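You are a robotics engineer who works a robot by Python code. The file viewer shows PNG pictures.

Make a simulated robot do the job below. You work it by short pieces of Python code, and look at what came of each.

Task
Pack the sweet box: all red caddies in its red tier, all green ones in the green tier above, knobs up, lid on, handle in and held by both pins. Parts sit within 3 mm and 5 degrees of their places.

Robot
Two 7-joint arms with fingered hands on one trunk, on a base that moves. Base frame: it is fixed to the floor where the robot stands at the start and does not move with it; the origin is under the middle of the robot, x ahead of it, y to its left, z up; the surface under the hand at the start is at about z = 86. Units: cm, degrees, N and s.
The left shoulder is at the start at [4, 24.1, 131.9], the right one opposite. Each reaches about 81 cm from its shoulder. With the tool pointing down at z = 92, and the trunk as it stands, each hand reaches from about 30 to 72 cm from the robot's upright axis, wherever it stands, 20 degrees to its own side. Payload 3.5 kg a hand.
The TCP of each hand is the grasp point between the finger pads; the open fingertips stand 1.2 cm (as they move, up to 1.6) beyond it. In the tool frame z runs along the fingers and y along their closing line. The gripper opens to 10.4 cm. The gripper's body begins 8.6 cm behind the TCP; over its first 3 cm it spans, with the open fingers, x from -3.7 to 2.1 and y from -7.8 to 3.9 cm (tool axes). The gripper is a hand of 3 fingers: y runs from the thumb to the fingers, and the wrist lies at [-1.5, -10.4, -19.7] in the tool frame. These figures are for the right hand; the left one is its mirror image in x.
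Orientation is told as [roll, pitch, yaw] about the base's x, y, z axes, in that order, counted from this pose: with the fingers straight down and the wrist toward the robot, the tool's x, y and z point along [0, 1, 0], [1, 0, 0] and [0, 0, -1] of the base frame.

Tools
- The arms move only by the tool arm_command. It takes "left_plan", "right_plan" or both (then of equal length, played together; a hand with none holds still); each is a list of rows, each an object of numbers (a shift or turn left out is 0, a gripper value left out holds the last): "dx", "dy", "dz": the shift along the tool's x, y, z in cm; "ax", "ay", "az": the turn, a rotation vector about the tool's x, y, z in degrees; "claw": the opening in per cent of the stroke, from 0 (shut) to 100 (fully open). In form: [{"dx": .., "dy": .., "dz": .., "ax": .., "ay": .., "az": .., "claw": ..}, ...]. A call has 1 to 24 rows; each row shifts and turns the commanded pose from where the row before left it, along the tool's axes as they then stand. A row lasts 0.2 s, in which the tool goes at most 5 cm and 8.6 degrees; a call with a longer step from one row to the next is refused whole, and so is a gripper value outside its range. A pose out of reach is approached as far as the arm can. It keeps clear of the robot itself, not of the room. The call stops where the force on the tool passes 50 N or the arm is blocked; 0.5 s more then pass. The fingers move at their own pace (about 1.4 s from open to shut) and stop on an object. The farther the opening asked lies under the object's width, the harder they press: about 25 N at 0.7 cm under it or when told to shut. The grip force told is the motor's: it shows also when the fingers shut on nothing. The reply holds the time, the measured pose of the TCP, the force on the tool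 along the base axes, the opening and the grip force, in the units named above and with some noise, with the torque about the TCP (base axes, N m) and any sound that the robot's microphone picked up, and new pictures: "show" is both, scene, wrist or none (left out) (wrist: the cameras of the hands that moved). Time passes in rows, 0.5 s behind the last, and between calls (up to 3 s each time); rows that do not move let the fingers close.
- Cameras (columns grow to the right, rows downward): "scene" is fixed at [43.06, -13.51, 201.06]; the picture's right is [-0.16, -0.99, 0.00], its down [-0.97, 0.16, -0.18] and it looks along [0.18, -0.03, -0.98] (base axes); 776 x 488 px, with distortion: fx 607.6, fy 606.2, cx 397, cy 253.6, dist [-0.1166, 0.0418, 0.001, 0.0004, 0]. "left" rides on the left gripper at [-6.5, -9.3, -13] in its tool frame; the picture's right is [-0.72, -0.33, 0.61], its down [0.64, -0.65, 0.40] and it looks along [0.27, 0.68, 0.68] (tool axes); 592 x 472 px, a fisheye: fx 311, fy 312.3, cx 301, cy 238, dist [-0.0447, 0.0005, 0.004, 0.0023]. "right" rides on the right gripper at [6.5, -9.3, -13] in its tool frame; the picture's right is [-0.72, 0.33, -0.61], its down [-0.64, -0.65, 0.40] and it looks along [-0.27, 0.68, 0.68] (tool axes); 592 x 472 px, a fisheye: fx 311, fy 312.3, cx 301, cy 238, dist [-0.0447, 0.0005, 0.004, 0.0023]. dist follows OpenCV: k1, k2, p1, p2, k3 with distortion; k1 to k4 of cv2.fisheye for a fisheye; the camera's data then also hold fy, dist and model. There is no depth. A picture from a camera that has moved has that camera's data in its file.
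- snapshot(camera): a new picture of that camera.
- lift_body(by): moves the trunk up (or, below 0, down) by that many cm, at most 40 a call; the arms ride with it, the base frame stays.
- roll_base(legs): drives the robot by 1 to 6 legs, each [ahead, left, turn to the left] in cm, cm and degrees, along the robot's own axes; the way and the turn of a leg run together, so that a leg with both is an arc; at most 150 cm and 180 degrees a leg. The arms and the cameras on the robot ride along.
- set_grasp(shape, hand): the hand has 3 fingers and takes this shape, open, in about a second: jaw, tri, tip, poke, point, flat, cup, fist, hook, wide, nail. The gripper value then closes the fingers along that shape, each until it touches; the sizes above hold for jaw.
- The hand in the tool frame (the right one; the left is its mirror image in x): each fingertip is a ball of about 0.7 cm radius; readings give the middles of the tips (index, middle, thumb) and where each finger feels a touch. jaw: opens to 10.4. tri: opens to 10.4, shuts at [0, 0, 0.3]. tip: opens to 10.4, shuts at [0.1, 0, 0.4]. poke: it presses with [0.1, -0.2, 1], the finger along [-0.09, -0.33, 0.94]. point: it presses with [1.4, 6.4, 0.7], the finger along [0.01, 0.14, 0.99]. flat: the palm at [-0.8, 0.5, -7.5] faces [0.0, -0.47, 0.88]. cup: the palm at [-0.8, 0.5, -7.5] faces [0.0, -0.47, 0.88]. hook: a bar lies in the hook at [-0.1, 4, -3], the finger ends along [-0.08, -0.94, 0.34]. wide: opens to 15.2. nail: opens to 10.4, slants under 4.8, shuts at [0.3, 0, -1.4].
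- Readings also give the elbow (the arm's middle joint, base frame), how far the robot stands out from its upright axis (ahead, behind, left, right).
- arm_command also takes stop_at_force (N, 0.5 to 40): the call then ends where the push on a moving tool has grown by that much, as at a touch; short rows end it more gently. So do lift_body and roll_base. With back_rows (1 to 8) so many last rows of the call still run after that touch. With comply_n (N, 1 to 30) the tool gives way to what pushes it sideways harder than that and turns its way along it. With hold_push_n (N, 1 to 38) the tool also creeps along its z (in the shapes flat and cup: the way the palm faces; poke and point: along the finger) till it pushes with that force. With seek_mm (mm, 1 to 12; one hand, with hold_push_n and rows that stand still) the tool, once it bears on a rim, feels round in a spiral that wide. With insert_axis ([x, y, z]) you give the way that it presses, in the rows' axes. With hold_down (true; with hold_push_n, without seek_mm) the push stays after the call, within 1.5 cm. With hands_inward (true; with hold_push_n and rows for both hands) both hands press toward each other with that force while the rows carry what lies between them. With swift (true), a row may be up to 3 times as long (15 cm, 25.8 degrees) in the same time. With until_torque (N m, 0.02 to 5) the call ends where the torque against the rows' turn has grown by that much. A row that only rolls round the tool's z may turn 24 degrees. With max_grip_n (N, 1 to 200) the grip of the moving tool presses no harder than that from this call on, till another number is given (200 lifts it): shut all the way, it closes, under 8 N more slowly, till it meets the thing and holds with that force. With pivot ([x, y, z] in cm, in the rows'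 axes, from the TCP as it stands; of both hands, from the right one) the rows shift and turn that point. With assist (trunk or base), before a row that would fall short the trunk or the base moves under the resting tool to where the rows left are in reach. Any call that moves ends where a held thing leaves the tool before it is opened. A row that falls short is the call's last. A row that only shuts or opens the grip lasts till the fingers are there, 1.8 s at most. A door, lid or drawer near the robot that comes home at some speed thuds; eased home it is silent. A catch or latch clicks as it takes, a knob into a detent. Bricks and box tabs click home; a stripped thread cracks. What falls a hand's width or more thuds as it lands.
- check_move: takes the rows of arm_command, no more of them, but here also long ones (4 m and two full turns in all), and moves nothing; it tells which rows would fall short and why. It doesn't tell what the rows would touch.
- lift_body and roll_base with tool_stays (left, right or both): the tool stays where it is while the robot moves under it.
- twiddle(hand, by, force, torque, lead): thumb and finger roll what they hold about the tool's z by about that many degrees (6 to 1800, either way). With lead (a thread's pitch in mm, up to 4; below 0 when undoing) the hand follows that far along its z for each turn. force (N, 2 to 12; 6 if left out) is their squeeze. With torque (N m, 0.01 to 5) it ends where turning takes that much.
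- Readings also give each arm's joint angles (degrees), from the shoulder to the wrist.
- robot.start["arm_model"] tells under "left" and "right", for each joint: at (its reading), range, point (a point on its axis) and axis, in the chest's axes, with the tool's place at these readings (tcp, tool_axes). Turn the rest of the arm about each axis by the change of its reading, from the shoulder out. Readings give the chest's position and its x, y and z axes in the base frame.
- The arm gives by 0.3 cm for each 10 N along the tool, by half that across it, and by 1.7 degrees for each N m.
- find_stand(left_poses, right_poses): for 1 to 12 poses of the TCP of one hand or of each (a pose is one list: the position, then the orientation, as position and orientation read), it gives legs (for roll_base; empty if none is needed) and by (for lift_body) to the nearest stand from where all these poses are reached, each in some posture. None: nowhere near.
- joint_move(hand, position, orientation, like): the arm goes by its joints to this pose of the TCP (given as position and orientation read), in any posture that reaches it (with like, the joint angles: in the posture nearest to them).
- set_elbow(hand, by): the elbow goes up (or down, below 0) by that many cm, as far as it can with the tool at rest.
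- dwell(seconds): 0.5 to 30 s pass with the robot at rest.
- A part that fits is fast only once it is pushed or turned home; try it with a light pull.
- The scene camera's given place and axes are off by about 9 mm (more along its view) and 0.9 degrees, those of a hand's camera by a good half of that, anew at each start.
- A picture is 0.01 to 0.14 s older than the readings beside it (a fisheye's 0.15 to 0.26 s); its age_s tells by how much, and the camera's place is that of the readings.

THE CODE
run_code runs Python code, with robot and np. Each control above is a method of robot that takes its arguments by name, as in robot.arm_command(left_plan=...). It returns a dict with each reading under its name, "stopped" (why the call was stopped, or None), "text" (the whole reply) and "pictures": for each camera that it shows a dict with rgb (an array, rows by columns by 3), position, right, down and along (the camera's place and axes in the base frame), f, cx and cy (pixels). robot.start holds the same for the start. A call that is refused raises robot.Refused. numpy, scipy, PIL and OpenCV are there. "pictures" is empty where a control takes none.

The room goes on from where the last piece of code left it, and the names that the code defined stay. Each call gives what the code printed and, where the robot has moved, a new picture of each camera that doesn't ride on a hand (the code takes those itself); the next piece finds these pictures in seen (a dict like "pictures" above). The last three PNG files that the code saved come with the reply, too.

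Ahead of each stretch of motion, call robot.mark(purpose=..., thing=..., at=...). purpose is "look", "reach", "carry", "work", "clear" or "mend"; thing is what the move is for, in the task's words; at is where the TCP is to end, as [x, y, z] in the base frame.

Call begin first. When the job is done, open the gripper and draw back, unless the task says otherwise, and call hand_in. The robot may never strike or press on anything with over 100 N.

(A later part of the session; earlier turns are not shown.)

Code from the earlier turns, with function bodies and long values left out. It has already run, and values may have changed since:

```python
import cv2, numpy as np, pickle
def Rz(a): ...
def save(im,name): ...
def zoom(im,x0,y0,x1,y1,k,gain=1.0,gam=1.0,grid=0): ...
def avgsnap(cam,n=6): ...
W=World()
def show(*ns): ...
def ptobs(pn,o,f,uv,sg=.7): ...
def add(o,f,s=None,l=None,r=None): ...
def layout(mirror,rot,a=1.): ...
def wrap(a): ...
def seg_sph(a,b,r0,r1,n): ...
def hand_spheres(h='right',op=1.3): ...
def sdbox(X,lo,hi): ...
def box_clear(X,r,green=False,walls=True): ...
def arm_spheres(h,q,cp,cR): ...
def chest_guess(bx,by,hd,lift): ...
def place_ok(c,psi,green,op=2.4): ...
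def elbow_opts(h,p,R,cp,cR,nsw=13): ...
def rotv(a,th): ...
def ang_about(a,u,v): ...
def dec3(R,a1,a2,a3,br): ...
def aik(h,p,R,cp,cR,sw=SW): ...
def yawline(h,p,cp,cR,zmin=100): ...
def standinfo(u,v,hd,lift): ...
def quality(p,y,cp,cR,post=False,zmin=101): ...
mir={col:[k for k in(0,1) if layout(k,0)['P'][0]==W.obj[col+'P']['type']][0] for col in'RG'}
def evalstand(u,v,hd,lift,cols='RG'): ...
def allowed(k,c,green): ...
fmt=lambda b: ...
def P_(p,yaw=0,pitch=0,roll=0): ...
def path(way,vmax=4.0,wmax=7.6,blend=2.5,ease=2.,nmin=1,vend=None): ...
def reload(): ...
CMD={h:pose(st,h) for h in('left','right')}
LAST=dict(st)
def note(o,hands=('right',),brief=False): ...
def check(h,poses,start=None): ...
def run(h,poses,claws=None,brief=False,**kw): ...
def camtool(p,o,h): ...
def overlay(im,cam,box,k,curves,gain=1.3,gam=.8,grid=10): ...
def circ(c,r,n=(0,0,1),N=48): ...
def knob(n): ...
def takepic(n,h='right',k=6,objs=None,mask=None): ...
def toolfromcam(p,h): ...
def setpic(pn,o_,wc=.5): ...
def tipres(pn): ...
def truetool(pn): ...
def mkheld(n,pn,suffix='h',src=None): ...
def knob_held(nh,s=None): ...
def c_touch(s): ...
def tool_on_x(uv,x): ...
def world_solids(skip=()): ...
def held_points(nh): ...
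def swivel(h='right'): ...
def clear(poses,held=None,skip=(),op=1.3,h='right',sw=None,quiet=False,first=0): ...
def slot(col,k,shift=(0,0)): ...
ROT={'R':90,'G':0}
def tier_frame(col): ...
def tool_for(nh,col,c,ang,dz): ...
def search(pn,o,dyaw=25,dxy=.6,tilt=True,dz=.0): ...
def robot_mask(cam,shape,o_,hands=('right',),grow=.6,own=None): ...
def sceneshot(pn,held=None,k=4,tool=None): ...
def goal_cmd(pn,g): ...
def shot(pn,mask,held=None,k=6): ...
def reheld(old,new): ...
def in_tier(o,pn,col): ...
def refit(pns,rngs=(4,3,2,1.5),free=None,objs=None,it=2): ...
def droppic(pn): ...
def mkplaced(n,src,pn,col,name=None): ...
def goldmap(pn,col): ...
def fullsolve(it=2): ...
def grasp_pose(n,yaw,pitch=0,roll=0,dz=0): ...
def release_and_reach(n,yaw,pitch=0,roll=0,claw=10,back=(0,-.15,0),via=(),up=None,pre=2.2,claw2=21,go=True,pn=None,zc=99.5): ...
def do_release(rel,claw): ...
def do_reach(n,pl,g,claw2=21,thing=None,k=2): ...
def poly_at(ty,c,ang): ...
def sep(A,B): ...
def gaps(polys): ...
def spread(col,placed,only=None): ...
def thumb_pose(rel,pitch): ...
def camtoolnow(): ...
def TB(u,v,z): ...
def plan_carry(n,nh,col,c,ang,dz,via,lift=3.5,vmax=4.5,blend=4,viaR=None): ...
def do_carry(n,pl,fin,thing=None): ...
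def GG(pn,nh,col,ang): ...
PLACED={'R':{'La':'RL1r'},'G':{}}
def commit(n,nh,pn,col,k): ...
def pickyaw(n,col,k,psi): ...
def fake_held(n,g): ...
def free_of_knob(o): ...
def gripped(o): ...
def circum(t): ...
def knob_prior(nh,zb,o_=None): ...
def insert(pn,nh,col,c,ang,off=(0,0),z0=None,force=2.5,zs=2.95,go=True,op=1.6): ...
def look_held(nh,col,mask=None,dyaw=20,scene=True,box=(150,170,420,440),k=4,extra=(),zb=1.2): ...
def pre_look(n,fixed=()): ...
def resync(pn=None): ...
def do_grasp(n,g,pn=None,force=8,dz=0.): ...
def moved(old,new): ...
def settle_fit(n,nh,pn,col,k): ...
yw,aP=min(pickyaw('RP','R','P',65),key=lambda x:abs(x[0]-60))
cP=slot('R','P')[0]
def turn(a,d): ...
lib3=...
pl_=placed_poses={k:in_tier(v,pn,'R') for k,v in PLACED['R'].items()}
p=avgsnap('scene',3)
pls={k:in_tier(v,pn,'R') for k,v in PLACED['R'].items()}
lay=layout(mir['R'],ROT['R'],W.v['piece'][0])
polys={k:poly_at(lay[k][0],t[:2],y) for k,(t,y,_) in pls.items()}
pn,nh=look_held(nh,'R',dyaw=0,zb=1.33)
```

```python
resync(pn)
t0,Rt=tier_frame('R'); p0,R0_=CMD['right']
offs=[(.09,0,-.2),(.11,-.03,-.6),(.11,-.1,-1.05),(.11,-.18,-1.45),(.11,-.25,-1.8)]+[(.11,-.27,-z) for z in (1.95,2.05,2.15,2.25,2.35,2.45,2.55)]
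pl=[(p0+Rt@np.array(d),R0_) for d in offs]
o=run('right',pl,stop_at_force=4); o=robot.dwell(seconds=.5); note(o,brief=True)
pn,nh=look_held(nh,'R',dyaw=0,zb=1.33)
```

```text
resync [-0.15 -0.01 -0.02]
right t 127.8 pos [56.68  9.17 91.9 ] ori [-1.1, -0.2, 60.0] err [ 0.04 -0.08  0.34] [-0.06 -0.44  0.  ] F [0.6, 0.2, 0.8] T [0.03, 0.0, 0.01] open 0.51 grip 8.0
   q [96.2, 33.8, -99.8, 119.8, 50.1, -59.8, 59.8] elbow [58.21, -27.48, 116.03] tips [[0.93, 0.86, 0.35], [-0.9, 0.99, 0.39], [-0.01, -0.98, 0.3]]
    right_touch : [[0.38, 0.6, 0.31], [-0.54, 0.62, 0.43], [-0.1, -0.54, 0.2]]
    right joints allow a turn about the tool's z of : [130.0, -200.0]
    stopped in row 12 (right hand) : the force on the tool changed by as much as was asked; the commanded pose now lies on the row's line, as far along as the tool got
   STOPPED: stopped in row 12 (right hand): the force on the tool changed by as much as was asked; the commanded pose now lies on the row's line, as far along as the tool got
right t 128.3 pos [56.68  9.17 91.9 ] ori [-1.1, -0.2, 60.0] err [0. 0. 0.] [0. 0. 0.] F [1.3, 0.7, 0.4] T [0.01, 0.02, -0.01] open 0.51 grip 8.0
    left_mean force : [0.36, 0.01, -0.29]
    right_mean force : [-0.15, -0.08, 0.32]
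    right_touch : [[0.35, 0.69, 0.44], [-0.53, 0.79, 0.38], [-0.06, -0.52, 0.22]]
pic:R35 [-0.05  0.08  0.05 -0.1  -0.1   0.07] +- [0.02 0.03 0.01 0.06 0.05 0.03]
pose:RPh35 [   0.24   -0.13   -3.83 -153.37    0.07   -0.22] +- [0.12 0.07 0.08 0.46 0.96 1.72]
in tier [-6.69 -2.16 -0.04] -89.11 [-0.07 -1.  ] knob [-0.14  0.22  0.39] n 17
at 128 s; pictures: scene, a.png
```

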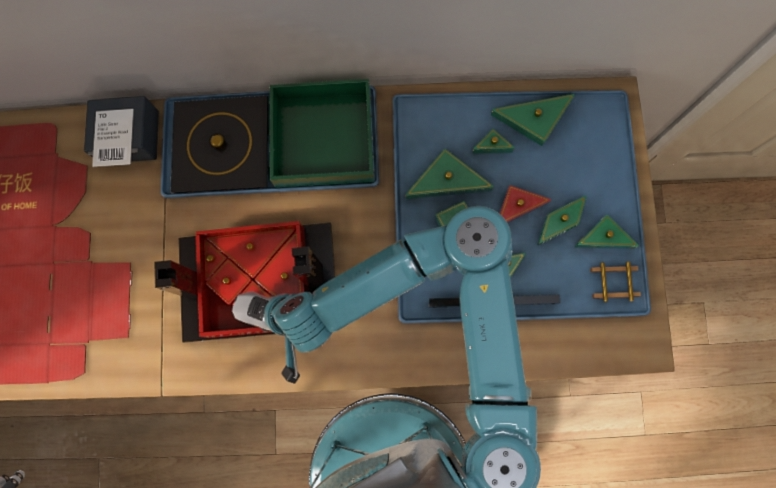

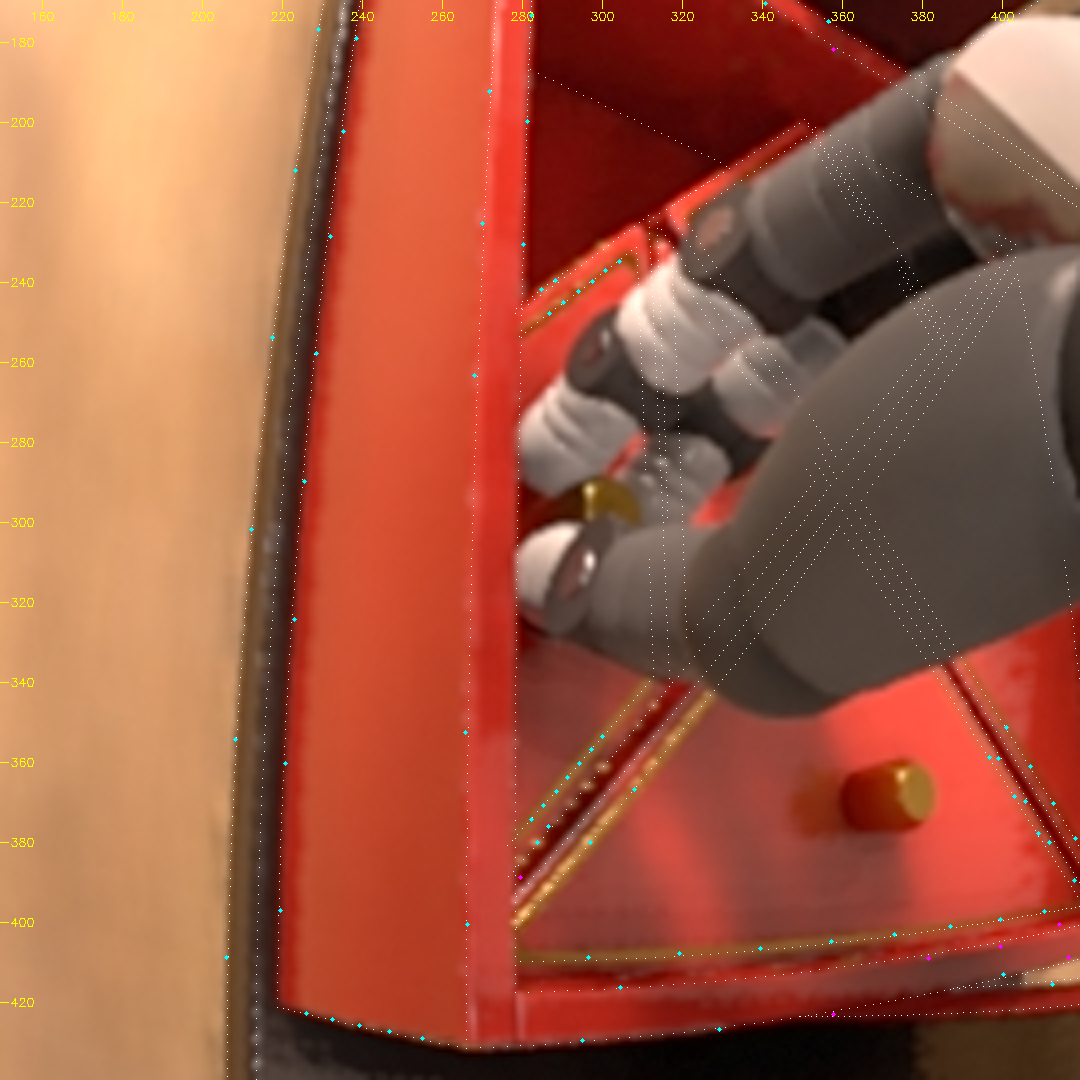

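```python
settle_fit('RP',nh,pn,'R','P')
pls={k:in_tier(v,pn,'R') for k,v in PLACED['R'].items()}
print(spread('R',pls))
print(knob('RM'), [ (psi,pickyaw('RM','R','M',psi)) for psi in (20,30,35,45,60)])
cM,aM=slot('R','M'); aM=aM[0]
for psi in (15,25,30,35,45,55,65):
    y=pickyaw('RM','R','M',psi)[0][0]; g=grasp_pose('RM',y); fake_held('RM',g)
    print(psi,y,end=' '); 
    clear([g],None,op=2.2,skip=['RM']); 
    clear([tool_for('RMh','R',cM,aM,dz) for dz in(6,4,2,1,0)],None,op=1.7,skip=list(PLACED['R'].values()))
```

```text
RPp (array([-6.72, -2.13,  0.  ]), np.float64(-89.22904895689578)) nominal (array([-6.76, -2.25]), [-90, 90]) 9
({'M': (array([-0.04,  0.05]), np.float64(0.0))}, {('M', 'near'): np.float64(0.1), ('M', 'left'): np.float64(0.09), ('M', 'Se'): np.float64(0.72), ('M', 'Q'): np.float64(0.18), ('M', 'Sc'): np.float64(0.35), ('M', 'P'): np.float64(0.08)})
[ 69.69 -40.84  89.24] [(20, [(np.float64(-99.4), 45)]), (30, [(np.float64(-89.4), 45)]), (35, [(np.float64(-84.4), 45)]), (45, [(np.float64(-74.4), 45)]), (60, [(np.float64(-59.4), 45)])]
15 -104.4 clear {'tips': (1.61, 'GP0', 0), 'hand': (2.86, 'GP1', 0), 'arm': (15.38, 'GS11', 0)} swivel 94.0 min joint margin 3
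clear {'tips': (-0.29, 'box0', 4), 'hand': (1.24, 'box0', 4), 'arm': (7.03, 'box11', 4)} swivel 94.0 min joint margin 20
25 -94.4 clear {'tips': (1.62, 'GP0', 0), 'hand': (3.03, 'GP1', 0), 'arm': (15.38, 'GS11', 0)} swivel 94.0 min joint margin 6
clear {'tips': (-0.17, 'box0', 4), 'hand': (1.24, 'box0', 4), 'arm': (6.9, 'box11', 4)} swivel 94.0 min joint margin 26
30 -89.4 clear {'tips': (1.66, 'GP0', 0), 'hand': (3.2, 'GP1', 0), 'arm': (15.38, 'GS11', 0)} swivel 94.0 min joint margin 8
clear {'tips': (-0.09, 'box0', 4), 'hand': (1.24, 'box0', 4), 'arm': (6.69, 'box11', 4)} swivel 94.0 min joint margin 29
35 -84.4 clear {'tips': (1.74, 'GL20', 0), 'hand': (3.4, 'GP1', 0), 'arm': (15.38, 'GS11', 0)} swivel 94.0 min joint margin 10
clear {'tips': (0.0, 'box0', 4), 'hand': (1.25, 'box0', 4), 'arm': (6.49, 'box13', 4)} swivel 94.0 min joint margin 33
45 -74.4 clear {'tips': (1.58, 'GL20', 0), 'hand': (3.58, 'GL20', 0), 'arm': (15.38, 'GS11', 0)} swivel 94.0 min joint margin 14
clear {'tips': (-0.19, 'box3', 4), 'hand': (1.32, 'box0', 4), 'arm': (6.19, 'box13', 4)} swivel 94.0 min joint margin 38
55 -64.4 clear {'tips': (1.5, 'GL20', 0), 'hand': (3.58, 'GL20', 0), 'arm': (15.38, 'GS11', 0)} swivel 94.0 min joint margin 19
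clear {'tips': (-0.36, 'box3', 4), 'hand': (1.05, 'box6', 4), 'arm': (5.52, 'box13', 4)} swivel 94.0 min joint margin 40
65 -54.4 clear {'tips': (1.4, 'GL20', 0), 'hand': (3.58, 'GL20', 0), 'arm': (15.38, 'GL21', 0)} swivel 94.0 min joint margin 25
clear {'tips': (-0.44, 'box3', 4), 'hand': (0.86, 'box6', 0), 'arm': (4.94, 'box11', 4)} swivel 94.0 min joint margin 41
at 128 s; pictures: none, as the robot has not moved
```

```python
resync(pn); t0,Rt=tier_frame('R'); p0,R0_=CMD['right']
p1=p0+Rt@np.array([.02,-.17,0])
o=run('right',[(p1,R0_)]*2,brief=True)
W.v['pose:RPp'][:2]+=(Rt@np.array([0,-.14,0]))[:2]; W.m['pose:RPp']=W.v['pose:RPp'].copy()
for k in [k for k in W.obs if k[1]=='RPp']: del W.obs[k]
rel,pl,g=release_and_reach('RM',-84.4,back=(0,0,-.08),via=[TB(-1,-2,100.5),TB(4,-2,100.7),TB(10.5,-9,101),TB(8,-22,100.5)],zc=100)
o=do_release(rel,16); print(free_of_knob(o))
```

```text
resync [-0.03  0.1  -0.  ]
right t 128.8 pos [56.59  9.1  91.76] ori [-1.1, -0.2, 60.0] err [-0.07  0.01 -0.14] [-0.03  0.01  0.03] F [0.2, -0.4, 0.5] T [0.06, -0.02, 0.02] open 0.51 grip 8.6
    right_touch : [[0.34, 0.63, 0.39], [-0.49, 0.72, 0.36], [-0.08, -0.49, 0.18]]
    right joints allow a turn about the tool's z of : [130.0, -200.0]
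rows 22
clear {'tips': (0.91, 'RM1', 21), 'hand': (2.8, 'box12', 7), 'arm': (9.6, 'box11', 1)} swivel 94.0 min joint margin 5
check: every row is in reach
right t 130.2 pos [56.78  9.09 91.98] ori [-1.1, -0.2, 60.0] err [ 0.12 -0.01  0.  ] [-0.03  0.01  0.03] F [0.5, 0.5, 0.2] T [0.03, 0.0, 0.0] open 1.68 grip 0.1
   q [96.3, 34.1, -99.8, 119.9, 50.3, -59.8, 59.5] elbow [58.59, -27.82, 116.46] tips [[0.91, 1.45, 0.42], [-0.89, 1.53, 0.43], [-0.15, -1.55, 0.33]]
    right joints allow a turn about the tool's z of : [130.0, -200.0]
True
at 130 s; pictures: scene
```

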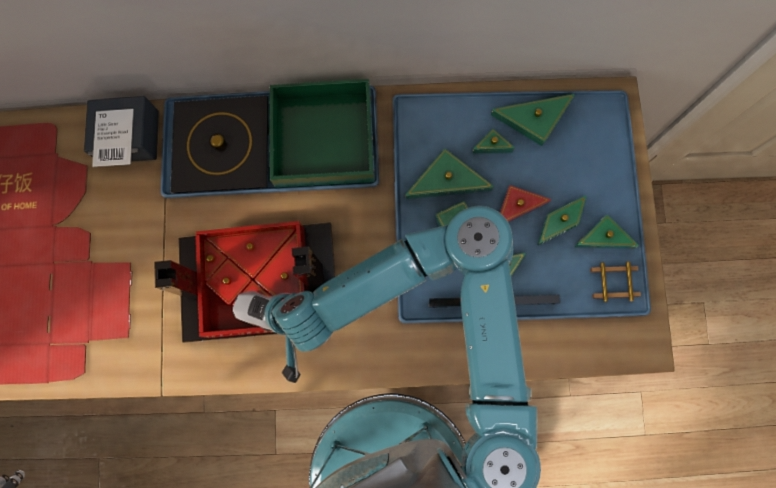

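```python
o=do_reach('RM',pl,g)
pn=pre_look('RM',list(PLACED['R'].values()))
save(W.draw(pn,(150,170,420,440),4,1.3,.75),'a.png'); print(knob('RM'),W.v['pose:RM'])
```

```text
right t 135.0 pos [ 69.52 -40.76  92.7 ] ori [-0.3, 0.2, -84.6] err [-0.12 -0.09 -0.1 ] [ 0.17  0.32 -0.2 ] F [0.3, 0.3, -0.5] T [-0.01, 0.0, 0.02] open 2.08 grip 0.1
   q [94.7, 81.3, -96.8, 105.4, 59.1, -104.8, 129.9] elbow [46.38, -48.49, 117.57] tips [[0.97, 1.8, 0.38], [-0.79, 1.73, 0.41], [0.01, -1.83, 0.37]]
    right joints allow a turn about the tool's z of : [60.0, -270.0]
RL1r (array([ 6.19, -0.05,  0.  ]), np.float64(89.91396757141779)) 24
RL2p (array([ 0.04, -6.18,  0.  ]), np.float64(-0.14461769688963588)) 23
RS2s (array([4.66, 7.56, 0.  ]), np.float64(178.81878525596866)) 7
RSqq (array([0.13, 4.64, 0.  ]), np.float64(42.835802521750075)) 15
RS1p (array([-3.03,  0.05,  0.  ]), np.float64(-89.69733308763061)) 17
RPp (array([-6.71, -2.31,  0.  ]), np.float64(-88.16219927131239)) 28
pic:R36 [ 0.17 -0.33 -0.4  -0.06  0.06 -0.06] +- [0.02 0.01 0.01 0.04 0.06 0.02]
pose:RM [ 69.69 -40.84   0.   -74.45   0.     0.  ] +- [0.   0.   0.   0.06 0.   0.  ]
[ 69.69 -40.84  89.24] [ 69.69 -40.84   0.   -74.45   0.     0.  ]
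at 135 s; pictures: scene, b.png, a.png
```

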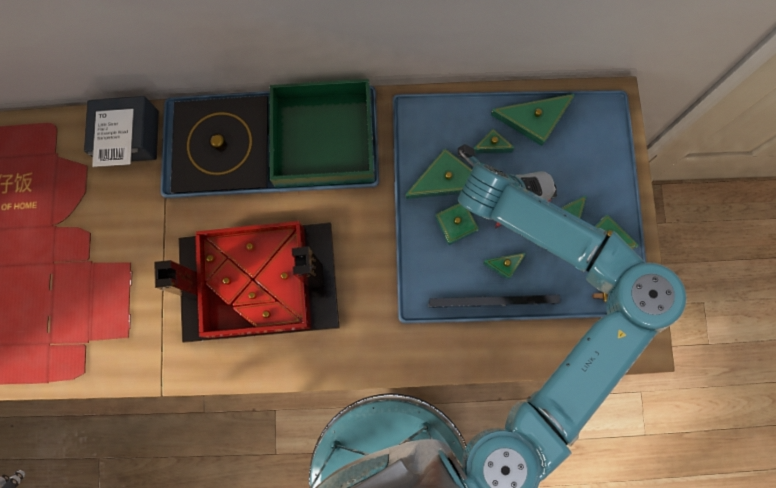

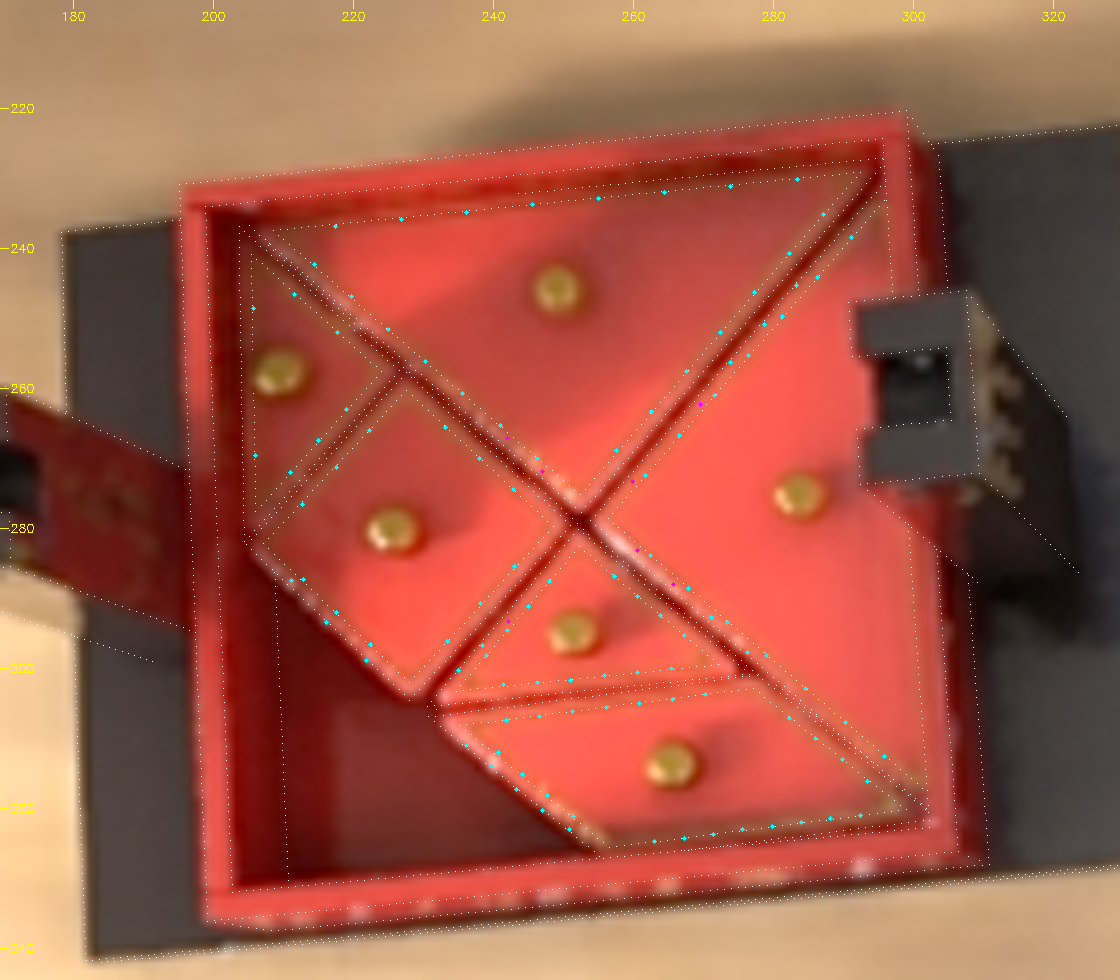

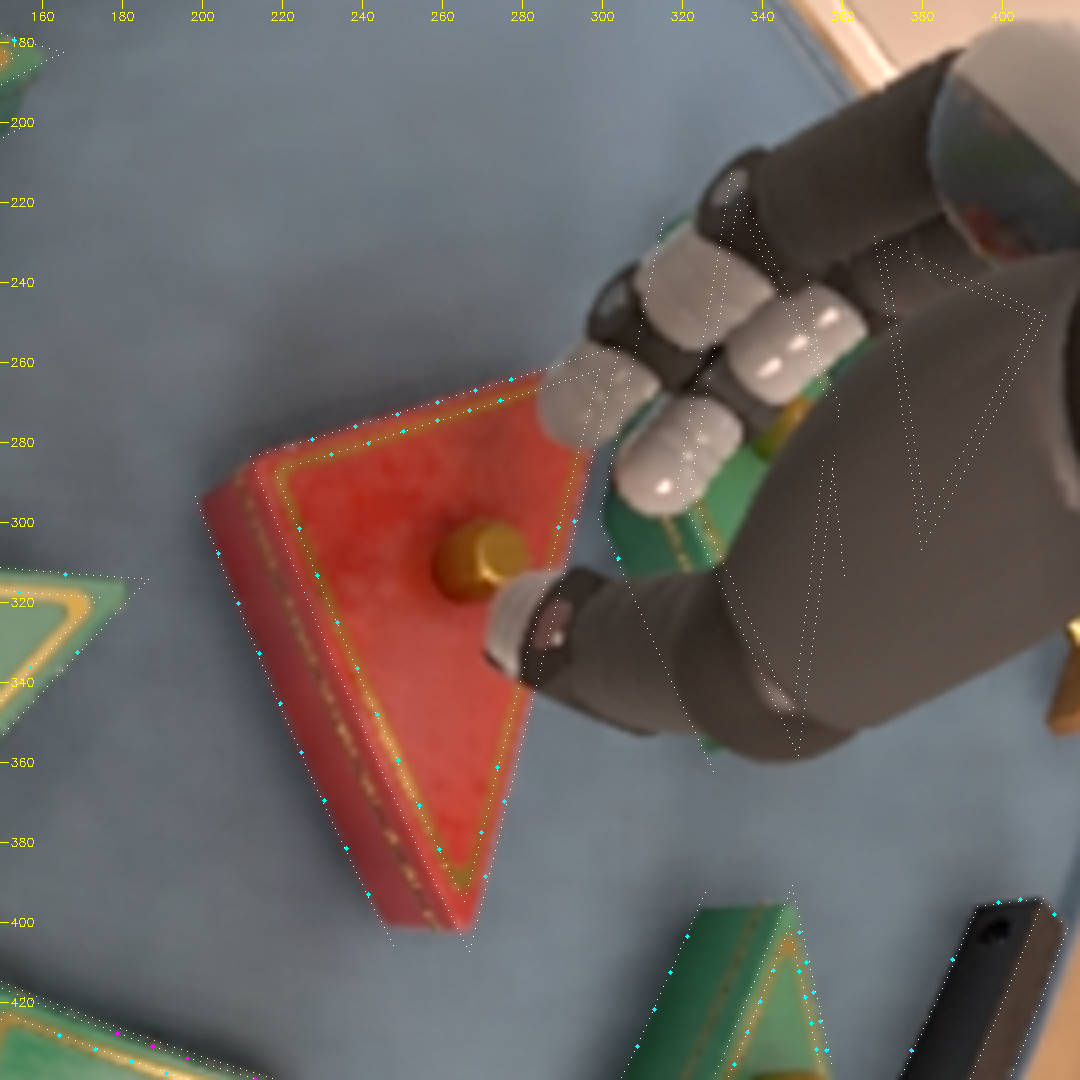

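```python
o=do_grasp('RM',g,pn); print(gripped(o))
nh='RMh'; cM,aM=slot('R','M'); aM=aM[0]
pl,hov=plan_carry('RM',nh,'R',cM+[.35,-.35],aM,5.3,[TB(8,-22,101),TB(10.5,-9,101.3),TB(3,0,101)])
```

```text
resync [-0.11 -0.1  -0.13]
right t 137.3 pos [ 69.6  -40.64  90.55] ori [0.3, 0.1, -84.1] err [-0.04  0.03 -0.05] [ 0.13 -0.29  0.3 ] F [0.4, -0.9, 0.0] T [0.02, -0.01, 0.01] open 0.62 grip 7.9
   q [92.1, 80.5, -97.8, 104.8, 57.7, -101.5, 131.6] elbow [46.46, -48.15, 117.07] tips [[0.88, 0.8, 0.38], [-0.9, 1.01, 0.48], [0.0, -1.15, 0.27]]
    left_mean force : [0.16, 0.24, -0.07]
    right_mean force : [0.05, 0.02, -0.05]
    right_touch : [[0.51, 0.51, 0.38], [-0.51, 0.57, 0.25], [-0.02, -0.59, 0.15]]
    right joints allow a turn about the tool's z of : [60.0, -270.0]
True
rows 18 hover [58.43 16.99 97.25] [ 0.    0.   30.65]
clear {'tips': (2.39, 'box6', 16), 'hand': (1.53, 'box7', 17), 'held': (0.74, 'box0', 17), 'arm': (10.61, 'box11', 17)} swivel 98.0 min joint margin 9
check: every row is in reach
at 137 s; pictures: scene
```

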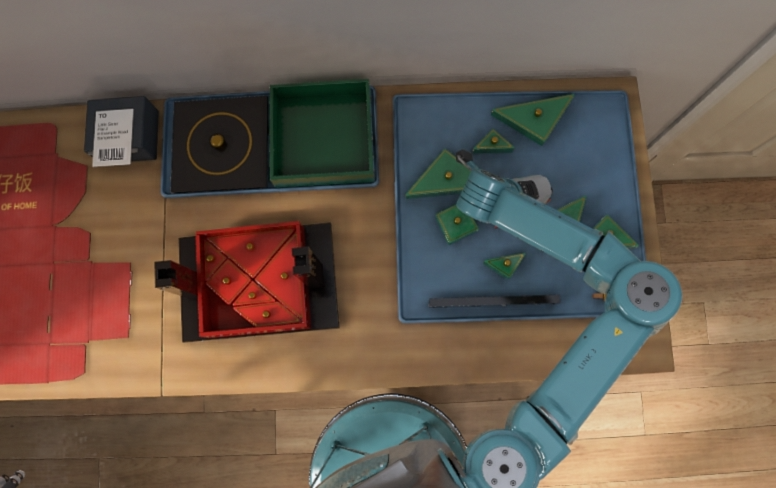

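```python
o=do_carry('RM',pl,tool_for(nh,'R',cM,aM,0)[0])
pn,nh=look_held(nh,'R',dyaw=15)
```

```text
right t 141.3 pos [58.17 17.19 97.1 ] ori [-0.1, -0.1, 30.8] err [-0.26  0.2  -0.15] [-0.03 -0.14  0.15] F [1.0, 0.4, -0.4] T [0.0, 0.02, 0.03] open 0.59 grip 8.3
   q [99.5, 12.8, -93.9, 102.9, 53.2, -81.8, 85.1] elbow [57.49, -16.29, 118.72] tips [[0.88, 0.8, 0.38], [-0.77, 0.89, 0.4], [0.0, -1.15, 0.27]]
    right_touch : [[0.48, 0.56, 0.38], [-0.48, 0.67, 0.36], [0.02, -0.57, 0.22]]
    right joints allow a turn about the tool's z of : [100.0, -140.0]
right t 141.8 pos [58.18 17.17 97.11] ori [-0.1, -0.1, 30.8] err [-0.25  0.18 -0.14] [-0.03 -0.14  0.15] F [-0.4, -0.1, -0.2] T [0.01, -0.01, -0.03] open 0.59 grip 7.9
    left_mean force : [0.29, 0.17, 0.1]
    right_mean force : [0.07, 0.07, -0.9]
    right_touch : [[0.51, 0.5, 0.37], [-0.54, 0.66, 0.25], [-0.01, -0.65, 0.12]]
search (np.float64(2.77), array([-0.01, -0.12, -0.07,  1.12,  0.5 ,  2.69]))
pic:R37 [-0.06 -0.06 -0.01 -0.01  0.11 -0.05] +- [0.01 0.02 0.01 0.05 0.04 0.03]
pose:RMh37 [ 0.04 -0.02 -3.88 11.74  1.05  1.28] +- [0.02 0.02 0.03 0.34 0.49 0.35]
in tier [-6.   5.6  5.1] 47.02 [-0.04  1.39] knob [-0.08  0.11  0.44] n 65
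at 142 s; pictures: scene, a.png
```

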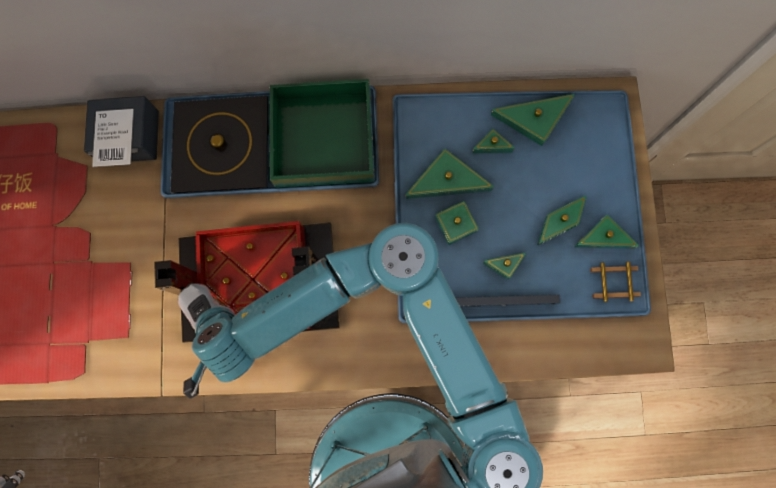

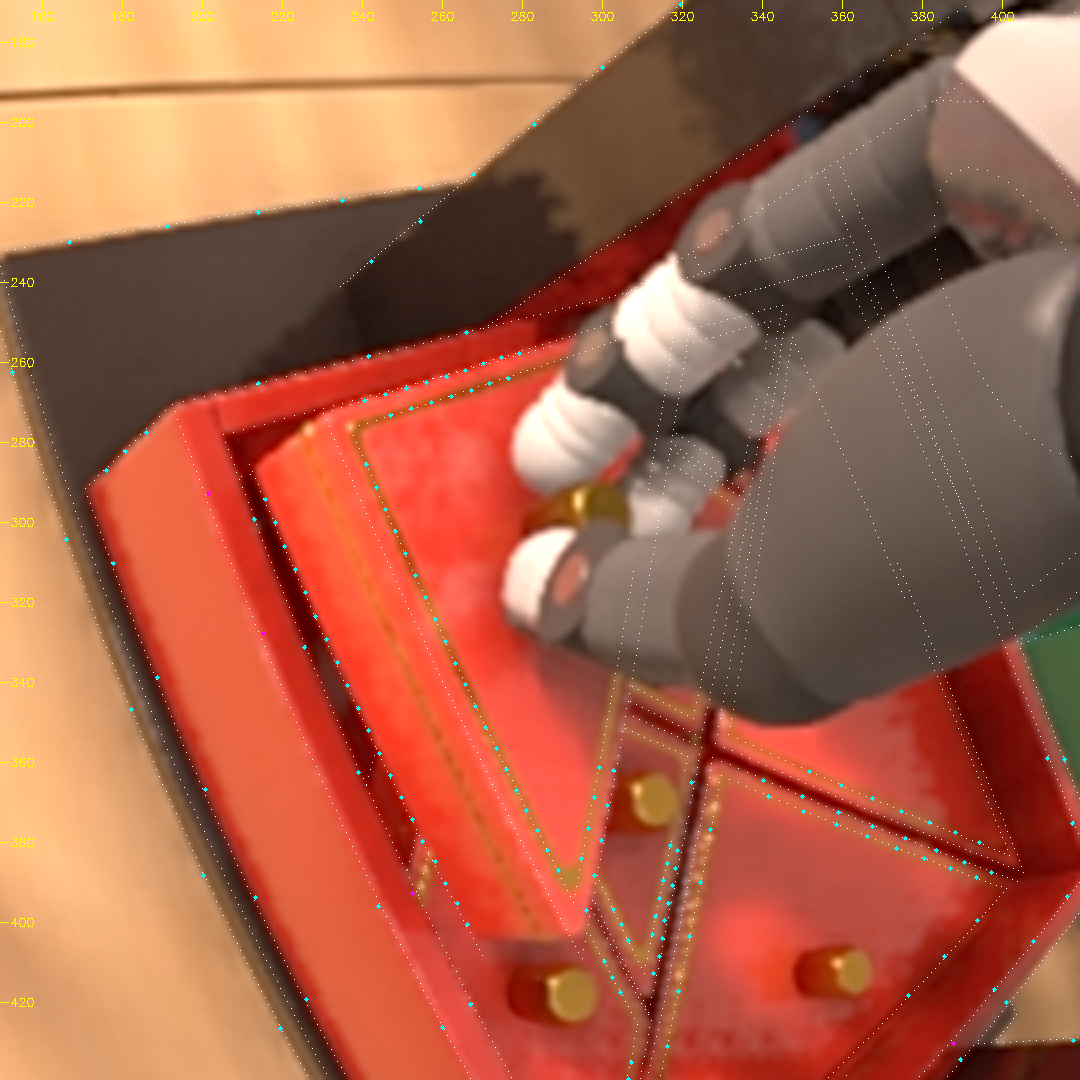

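```python
pls={k:in_tier(v,pn,'R') for k,v in PLACED['R'].items()}; print(spread('R',pls))
G=GG(pn,nh,'R',aM)
pl=path([CMD['right'],G(-5.85,5.8,4.85)],vmax=.5,wmax=2.5,ease=0)+[G(-5.85,5.85,4.45),G(-5.88,5.9,4.0),G(-5.93,5.96,3.5),G(-5.97,6.0,3.1),G(-5.98,6.01,2.9)]
o=run('right',pl,stop_at_force=3); o=robot.dwell(seconds=.5); note(o,brief=True)
pn,nh=look_held(nh,'R',dyaw=0)
```

```text
({'M': (array([-0.05,  0.05]), np.float64(0.0))}, {('M', 'near'): np.float64(0.09), ('M', 'left'): np.float64(0.1), ('M', 'Se'): np.float64(0.75), ('M', 'Q'): np.float64(0.11), ('M', 'Sc'): np.float64(0.35), ('M', 'P'): np.float64(0.11)})
right t 143.4 pos [58.22 17.41 95.06] ori [-1.0, -1.1, 29.2] err [-0.17  0.    0.01] [-0.22 -0.07  0.55] F [1.0, -0.3, 0.8] T [0.02, 0.01, -0.02] open 0.6 grip 8.5
   q [97.4, 11.0, -95.9, 101.6, 49.5, -82.4, 88.1] elbow [57.45, -15.65, 117.16] tips [[0.88, 0.8, 0.38], [-0.92, 0.88, 0.37], [0.1, -1.14, 0.2]]
    right_touch : [[0.49, 0.41, 0.33], [-0.62, 0.55, 0.27], [0.0, -0.54, 0.15]]
    right joints allow a turn about the tool's z of : [100.0, -140.0]
right t 143.9 pos [58.22 17.41 95.03] ori [-1.0, -1.1, 29.2] err [-0.17  0.   -0.02] [-0.22 -0.07  0.55] F [0.1, 0.1, -0.5] T [-0.03, -0.01, 0.0] open 0.6 grip 7.8
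    left_mean force : [-0.15, 0.2, -0.33]
    right_mean force : [0.29, -0.11, -0.54]
    right_touch : [[0.53, 0.51, 0.29], [-0.65, 0.51, 0.26], [-0.08, -0.65, 0.16]]
pic:R38 [-0.11 -0.01  0.13 -0.05  0.07 -0.02] +- [0.02 0.02 0.01 0.05 0.04 0.03]
pose:RMh38 [ 0.04 -0.11 -3.88  9.54 -0.25  1.75] +- [0.08 0.07 0.03 0.46 1.11 0.96]
in tier [-5.85  5.92  2.94] 42.97 [-1.42 -0.15] knob [-0.09  0.14  0.44] n 43
at 144 s; pictures: scene, a.png
```

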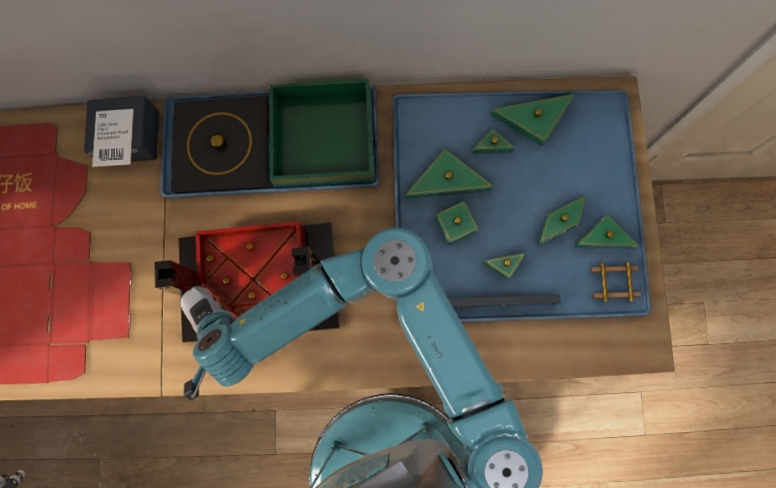

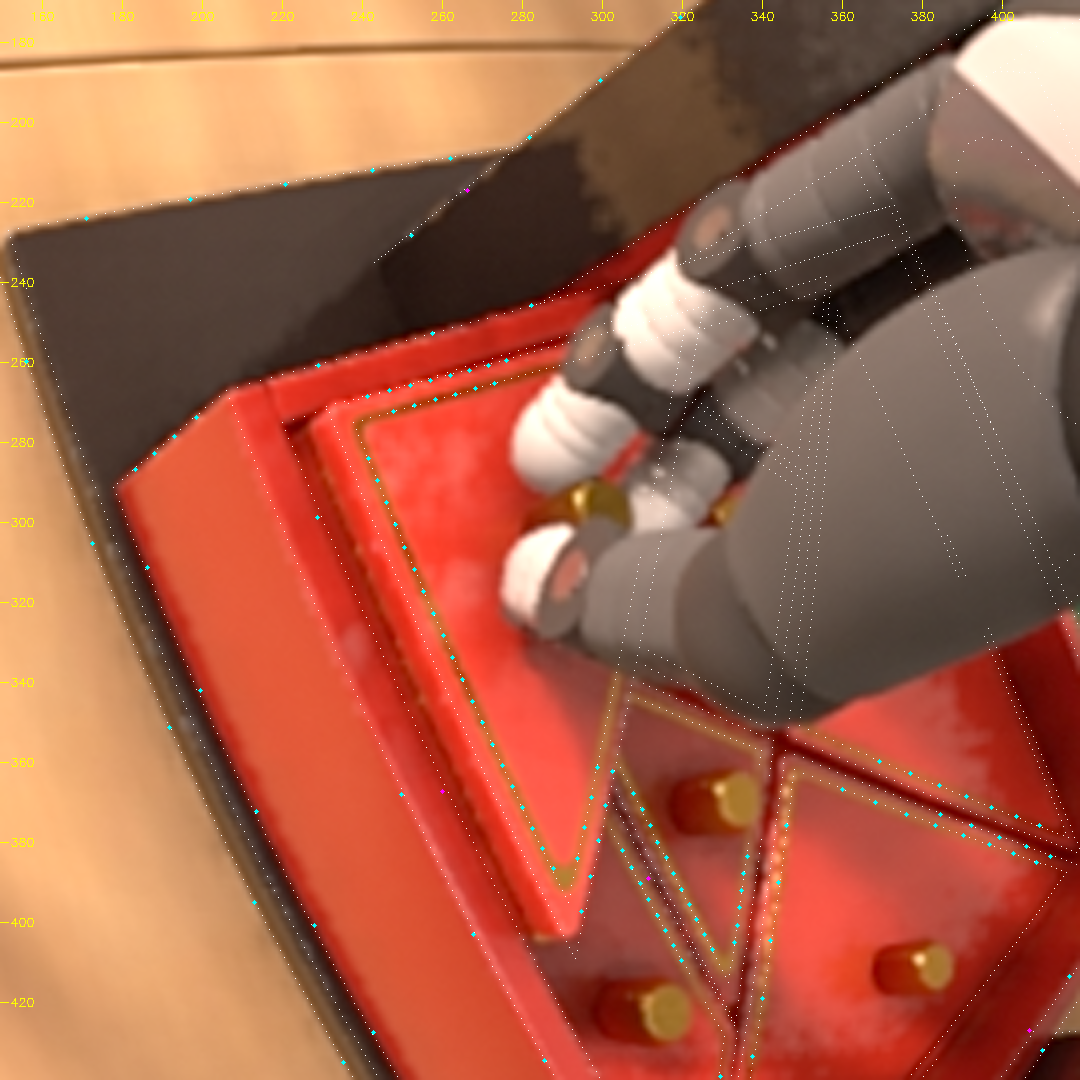

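```python
G0=GG(pn,nh,'R',aM); Rk=Rz(1.0)@CMD['right'][1]
def Gk(u,v,dz):
    t,y,tl=in_tier(nh,pn,'R'); return CMD['right'][0]+tier_frame('R')[1]@(np.array([u,v,dz])-t),Rk
pl=[Gk(-5.97,6.0,2.9),Gk(-6.06,6.07,2.8),Gk(-6.07,6.08,2.62),Gk(-6.07,6.08,2.42),Gk(-6.07,6.08,2.2),Gk(-6.05,6.06,1.85),Gk(-6.03,6.04,1.4)]+[Gk(-6.01,6.02,z) for z in(.95,.55,.3,.15,.05,-.05,-.15,-.25,-.35)]
o=run('right',pl,stop_at_force=3.5); o=robot.dwell(seconds=.5); note(o,brief=True)
pn,nh=look_held(nh,'R',dyaw=0,zb=1.33)
```

```text
right t 147.7 pos [58.13 17.56 91.81] ori [-1.0, -1.2, 29.9] err [-0.11  0.04  0.06] [-0.17 -0.16  0.25] F [0.2, -0.5, -0.1] T [0.0, 0.0, -0.03] open 0.61 grip 8.1
   q [94.4, 10.7, -98.7, 100.4, 45.8, -79.5, 88.9] elbow [57.29, -15.43, 115.78] tips [[0.88, 0.8, 0.38], [-0.92, 0.88, 0.37], [-0.01, -1.07, 0.27]]
    right_touch : [[0.48, 0.53, 0.36], [-0.62, 0.64, 0.27], [0.04, -0.54, 0.18]]
    right joints allow a turn about the tool's z of : [90.0, -140.0]
    stopped in row 16 (right hand) : the force on the tool changed by as much as was asked; the commanded pose now lies on the row's line, as far along as the tool got
   STOPPED: stopped in row 16 (right hand): the force on the tool changed by as much as was asked; the commanded pose now lies on the row's line, as far along as the tool got
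right t 148.2 pos [58.06 17.51 91.81] ori [-1.0, -1.2, 29.9] err [-0.07 -0.05  0.  ] [0. 0. 0.] F [0.5, -0.9, 0.3] T [-0.01, 0.0, -0.04] open 0.61 grip 7.5
    left_mean force : [0.09, 0.0, -0.33]
    right_mean force : [0.5, 0.12, 0.58]
    right_touch : [[0.45, 0.42, 0.42], [-0.63, 0.54, 0.3], [0.02, -0.47, 0.26]]
pic:R39 [-0.05  0.01  0.23  0.02 -0.03  0.02] +- [0.02 0.02 0.01 0.04 0.05 0.03]
pose:RMh39 [ 0.07 -0.05 -3.89 10.93  0.05  1.26] +- [0.15 0.11 0.07 1.28 2.2  2.37]
in tier [-5.94  6.1  -0.15] 45.17 [-0.83 -0.48] knob [-0.05  0.15  0.45] n 5
at 148 s; pictures: scene, a.png
```

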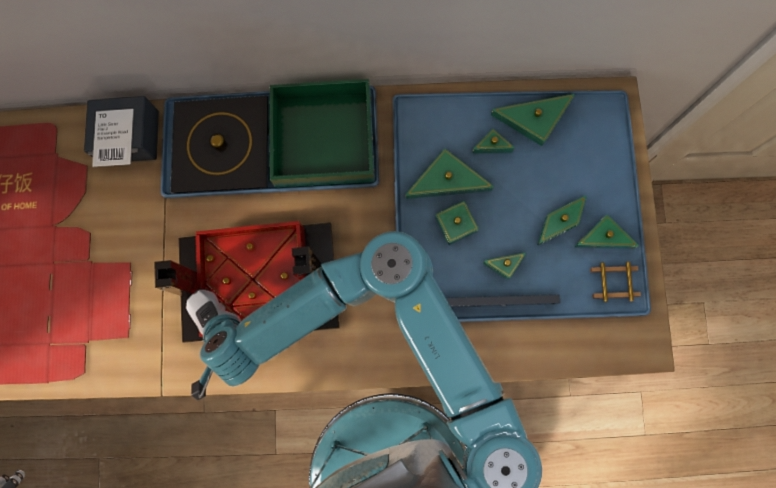

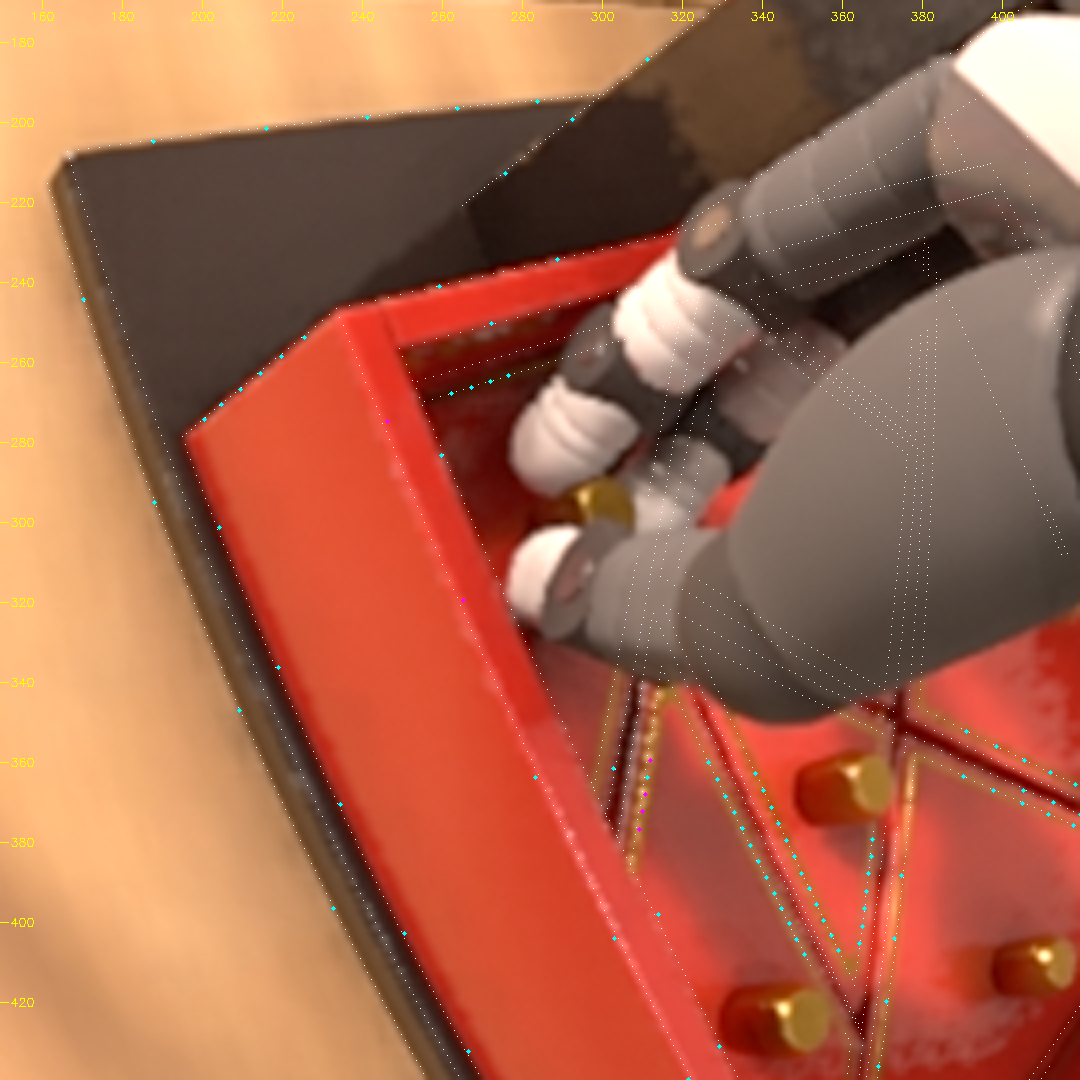

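```python
settle_fit('RM',nh,pn,'R','M')
show('pose:green','green','pose:lid','lid','ztray','ztable','box','post','tier','pose:box'); print(W.obj['green'].get('zref'),W.obj['lid'].get('zref'))
tg,Rg=W.opose('green'); X=tg+Rg@[-9.76,0,1]
L=[]
for n_,P in W.pic.items():
    c=W.cam(n_); d=X-c.t; uv=c.proj(X)
    if P['cam']!='scene' and d@c.R[:,2]>0 and 20<uv[0]<570 and 20<uv[1]<450: L.append((n_,round(np.linalg.norm(d),1),uv.round(),c.t.round(), bool(P['mask'][int(uv[1]),int(uv[0])]) if P['mask'] is not None else None))
for l in L: print(l)
save(W.draw('S39',(150,70,390,210),5,1.3,.75,dots=False),'a.png')
```

```text
RMp (array([-6.13,  6.11,  0.  ]), np.float64(45.55075289466429)) nominal (array([-6.01,  6.01]), [45]) 5
pose:green [90.23 -5.78  0.   -6.88  0.    0.  ] +- [0.05 0.05 0.   0.05 0.   0.  ]
green [0.46 5.65 1.1 ] +- [0.02 0.01 0.2 ]
pose:lid [92.82 14.95  0.   -7.35  0.    0.  ] +- [0.05 0.05 0.   0.07 0.   0.  ]
lid [9.62 0.39 1.15 6.43 1.3  3.8 ] +- [0.01 0.02 0.02 0.01 0.2  0.5 ]
ztray [86.7] +- [0.05]
ztable [86.44] +- [0.05]
box [ 1.14  6.35  1.61 10.1  14.9 ] +- [0.03 0.02 0.02 0.01 0.01]
post [ 9.99 12.74  2.14 18.6   0.85 12.18 16.6 ] +- [0.01 0.01 0.   0.02 0.   0.01 0.3 ]
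tier [9.76 9.07] +- [0.01 0.01]
pose:box [63.76 11.03  0.   -4.4   0.    0.  ] +- [0.05 0.04 0.   0.04 0.   0.  ]
[('ztray', 0)] [('ztray', 0)]
('L0', np.float64(65.5), array([344., 222.]), array([ 37., -13., 136.]), False)
('R0', np.float64(76.8), array([166.,  61.]), array([ 25., -38., 129.]), False)
('L1', np.float64(78.8), array([512.,  78.]), array([ 28.,  29., 137.]), False)
('R1', np.float64(57.5), array([180., 151.]), array([ 50., -30., 129.]), False)
('R2', np.float64(48.3), array([213.,  95.]), array([ 50., -30., 115.]), False)
('R3', np.float64(33.5), array([ 34., 135.]), array([ 71., -25., 113.]), False)
('R8', np.float64(38.1), array([370., 325.]), array([ 60.,  17., 111.]), True)
('R9', np.float64(38.1), array([370., 324.]), array([ 60.,  17., 111.]), True)
('R10', np.float64(38.3), array([368., 300.]), array([ 60.,  18., 111.]), True)
('R11', np.float64(38.2), array([368., 300.]), array([ 60.,  18., 111.]), True)
('R12', np.float64(35.1), array([402., 286.]), array([ 60.,  18., 105.]), True)
('R13', np.float64(35.4), array([401., 283.]), array([ 60.,  18., 105.]), True)
('R14', np.float64(36.0), array([375., 315.]), array([ 57.,  18., 102.]), True)
('R17', np.float64(39.9), array([332., 235.]), array([ 55.,  15., 111.]), True)
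('R18', np.float64(38.0), array([353., 230.]), array([ 55.,  14., 108.]), True)
('R19', np.float64(36.4), array([372., 219.]), array([ 55.,  14., 105.]), True)
('R20', np.float64(42.8), array([404., 358.]), array([ 57.,  23., 111.]), False)
('R22', np.float64(40.5), array([436., 363.]), array([ 57.,  23., 105.]), False)
('R24', np.float64(42.9), array([413., 375.]), array([ 50.,  16., 110.]), False)
('R25', np.float64(40.0), array([440., 389.]), array([ 52.,  17., 105.]), False)
('R26', np.float64(39.4), array([441., 403.]), array([ 52.,  16., 105.]), False)
('R27', np.float64(37.5), array([411., 314.]), array([ 65., -33., 107.]), True)
('R28', np.float64(43.6), array([403., 310.]), array([ 49.,  16., 110.]), True)
('R29', np.float64(41.6), array([417., 292.]), array([ 49.,  17., 105.]), True)
('R30', np.float64(41.3), array([423., 303.]), array([ 49.,  16., 105.]), True)
('R31', np.float64(41.2), array([424., 313.]), array([ 49.,  15., 105.]), True)
('R32', np.float64(45.1), array([393., 210.]), array([ 49., -30., 107.]), True)
('R33', np.float64(42.4), array([407., 440.]), array([ 46.,   4., 111.]), False)
('R34', np.float64(41.4), array([427., 436.]), array([ 45.,   5., 108.]), False)
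('R35', np.float64(40.3), array([441., 433.]), array([ 45.,   4., 105.]), False)
('R37', np.float64(47.2), array([427., 388.]), array([ 46.,  18., 111.]), False)
('R38', np.float64(46.6), array([437., 383.]), array([ 46.,  19., 108.]), False)
('R39', np.float64(45.4), array([456., 382.]), array([ 46.,  19., 105.]), False)
at 148 s; pictures: a.png
```

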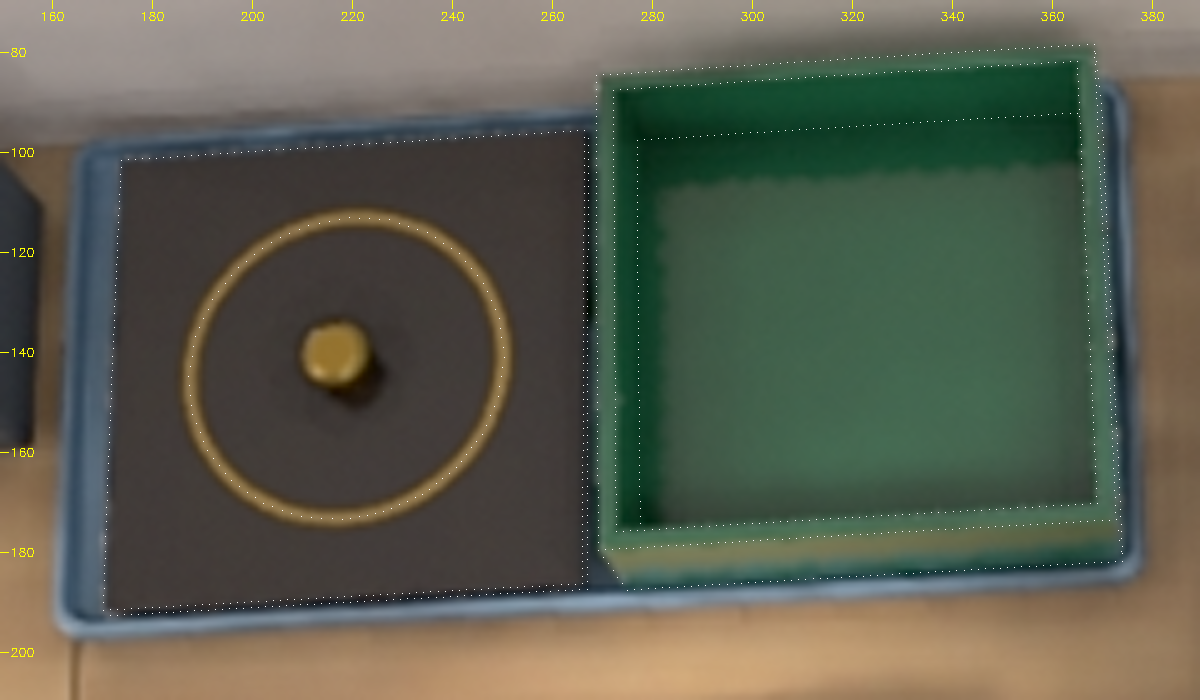

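```python
a1=W.draw('R3',(0,20,140,260),4,1.3,.75,dots=False,objs=['green','lid'])
a2=W.draw('R22',(380,250,560,440),5,1.3,.75,dots=False,objs=['green','lid'])
save(a1,'a.png'); save(a2,'b.png')
save(W.draw('R2',(130,20,300,160),6,1.3,.75,dots=False,objs=['green','lid']),'c.png')
```

```text
at 148 s; pictures: a.png, b.png, c.png
```

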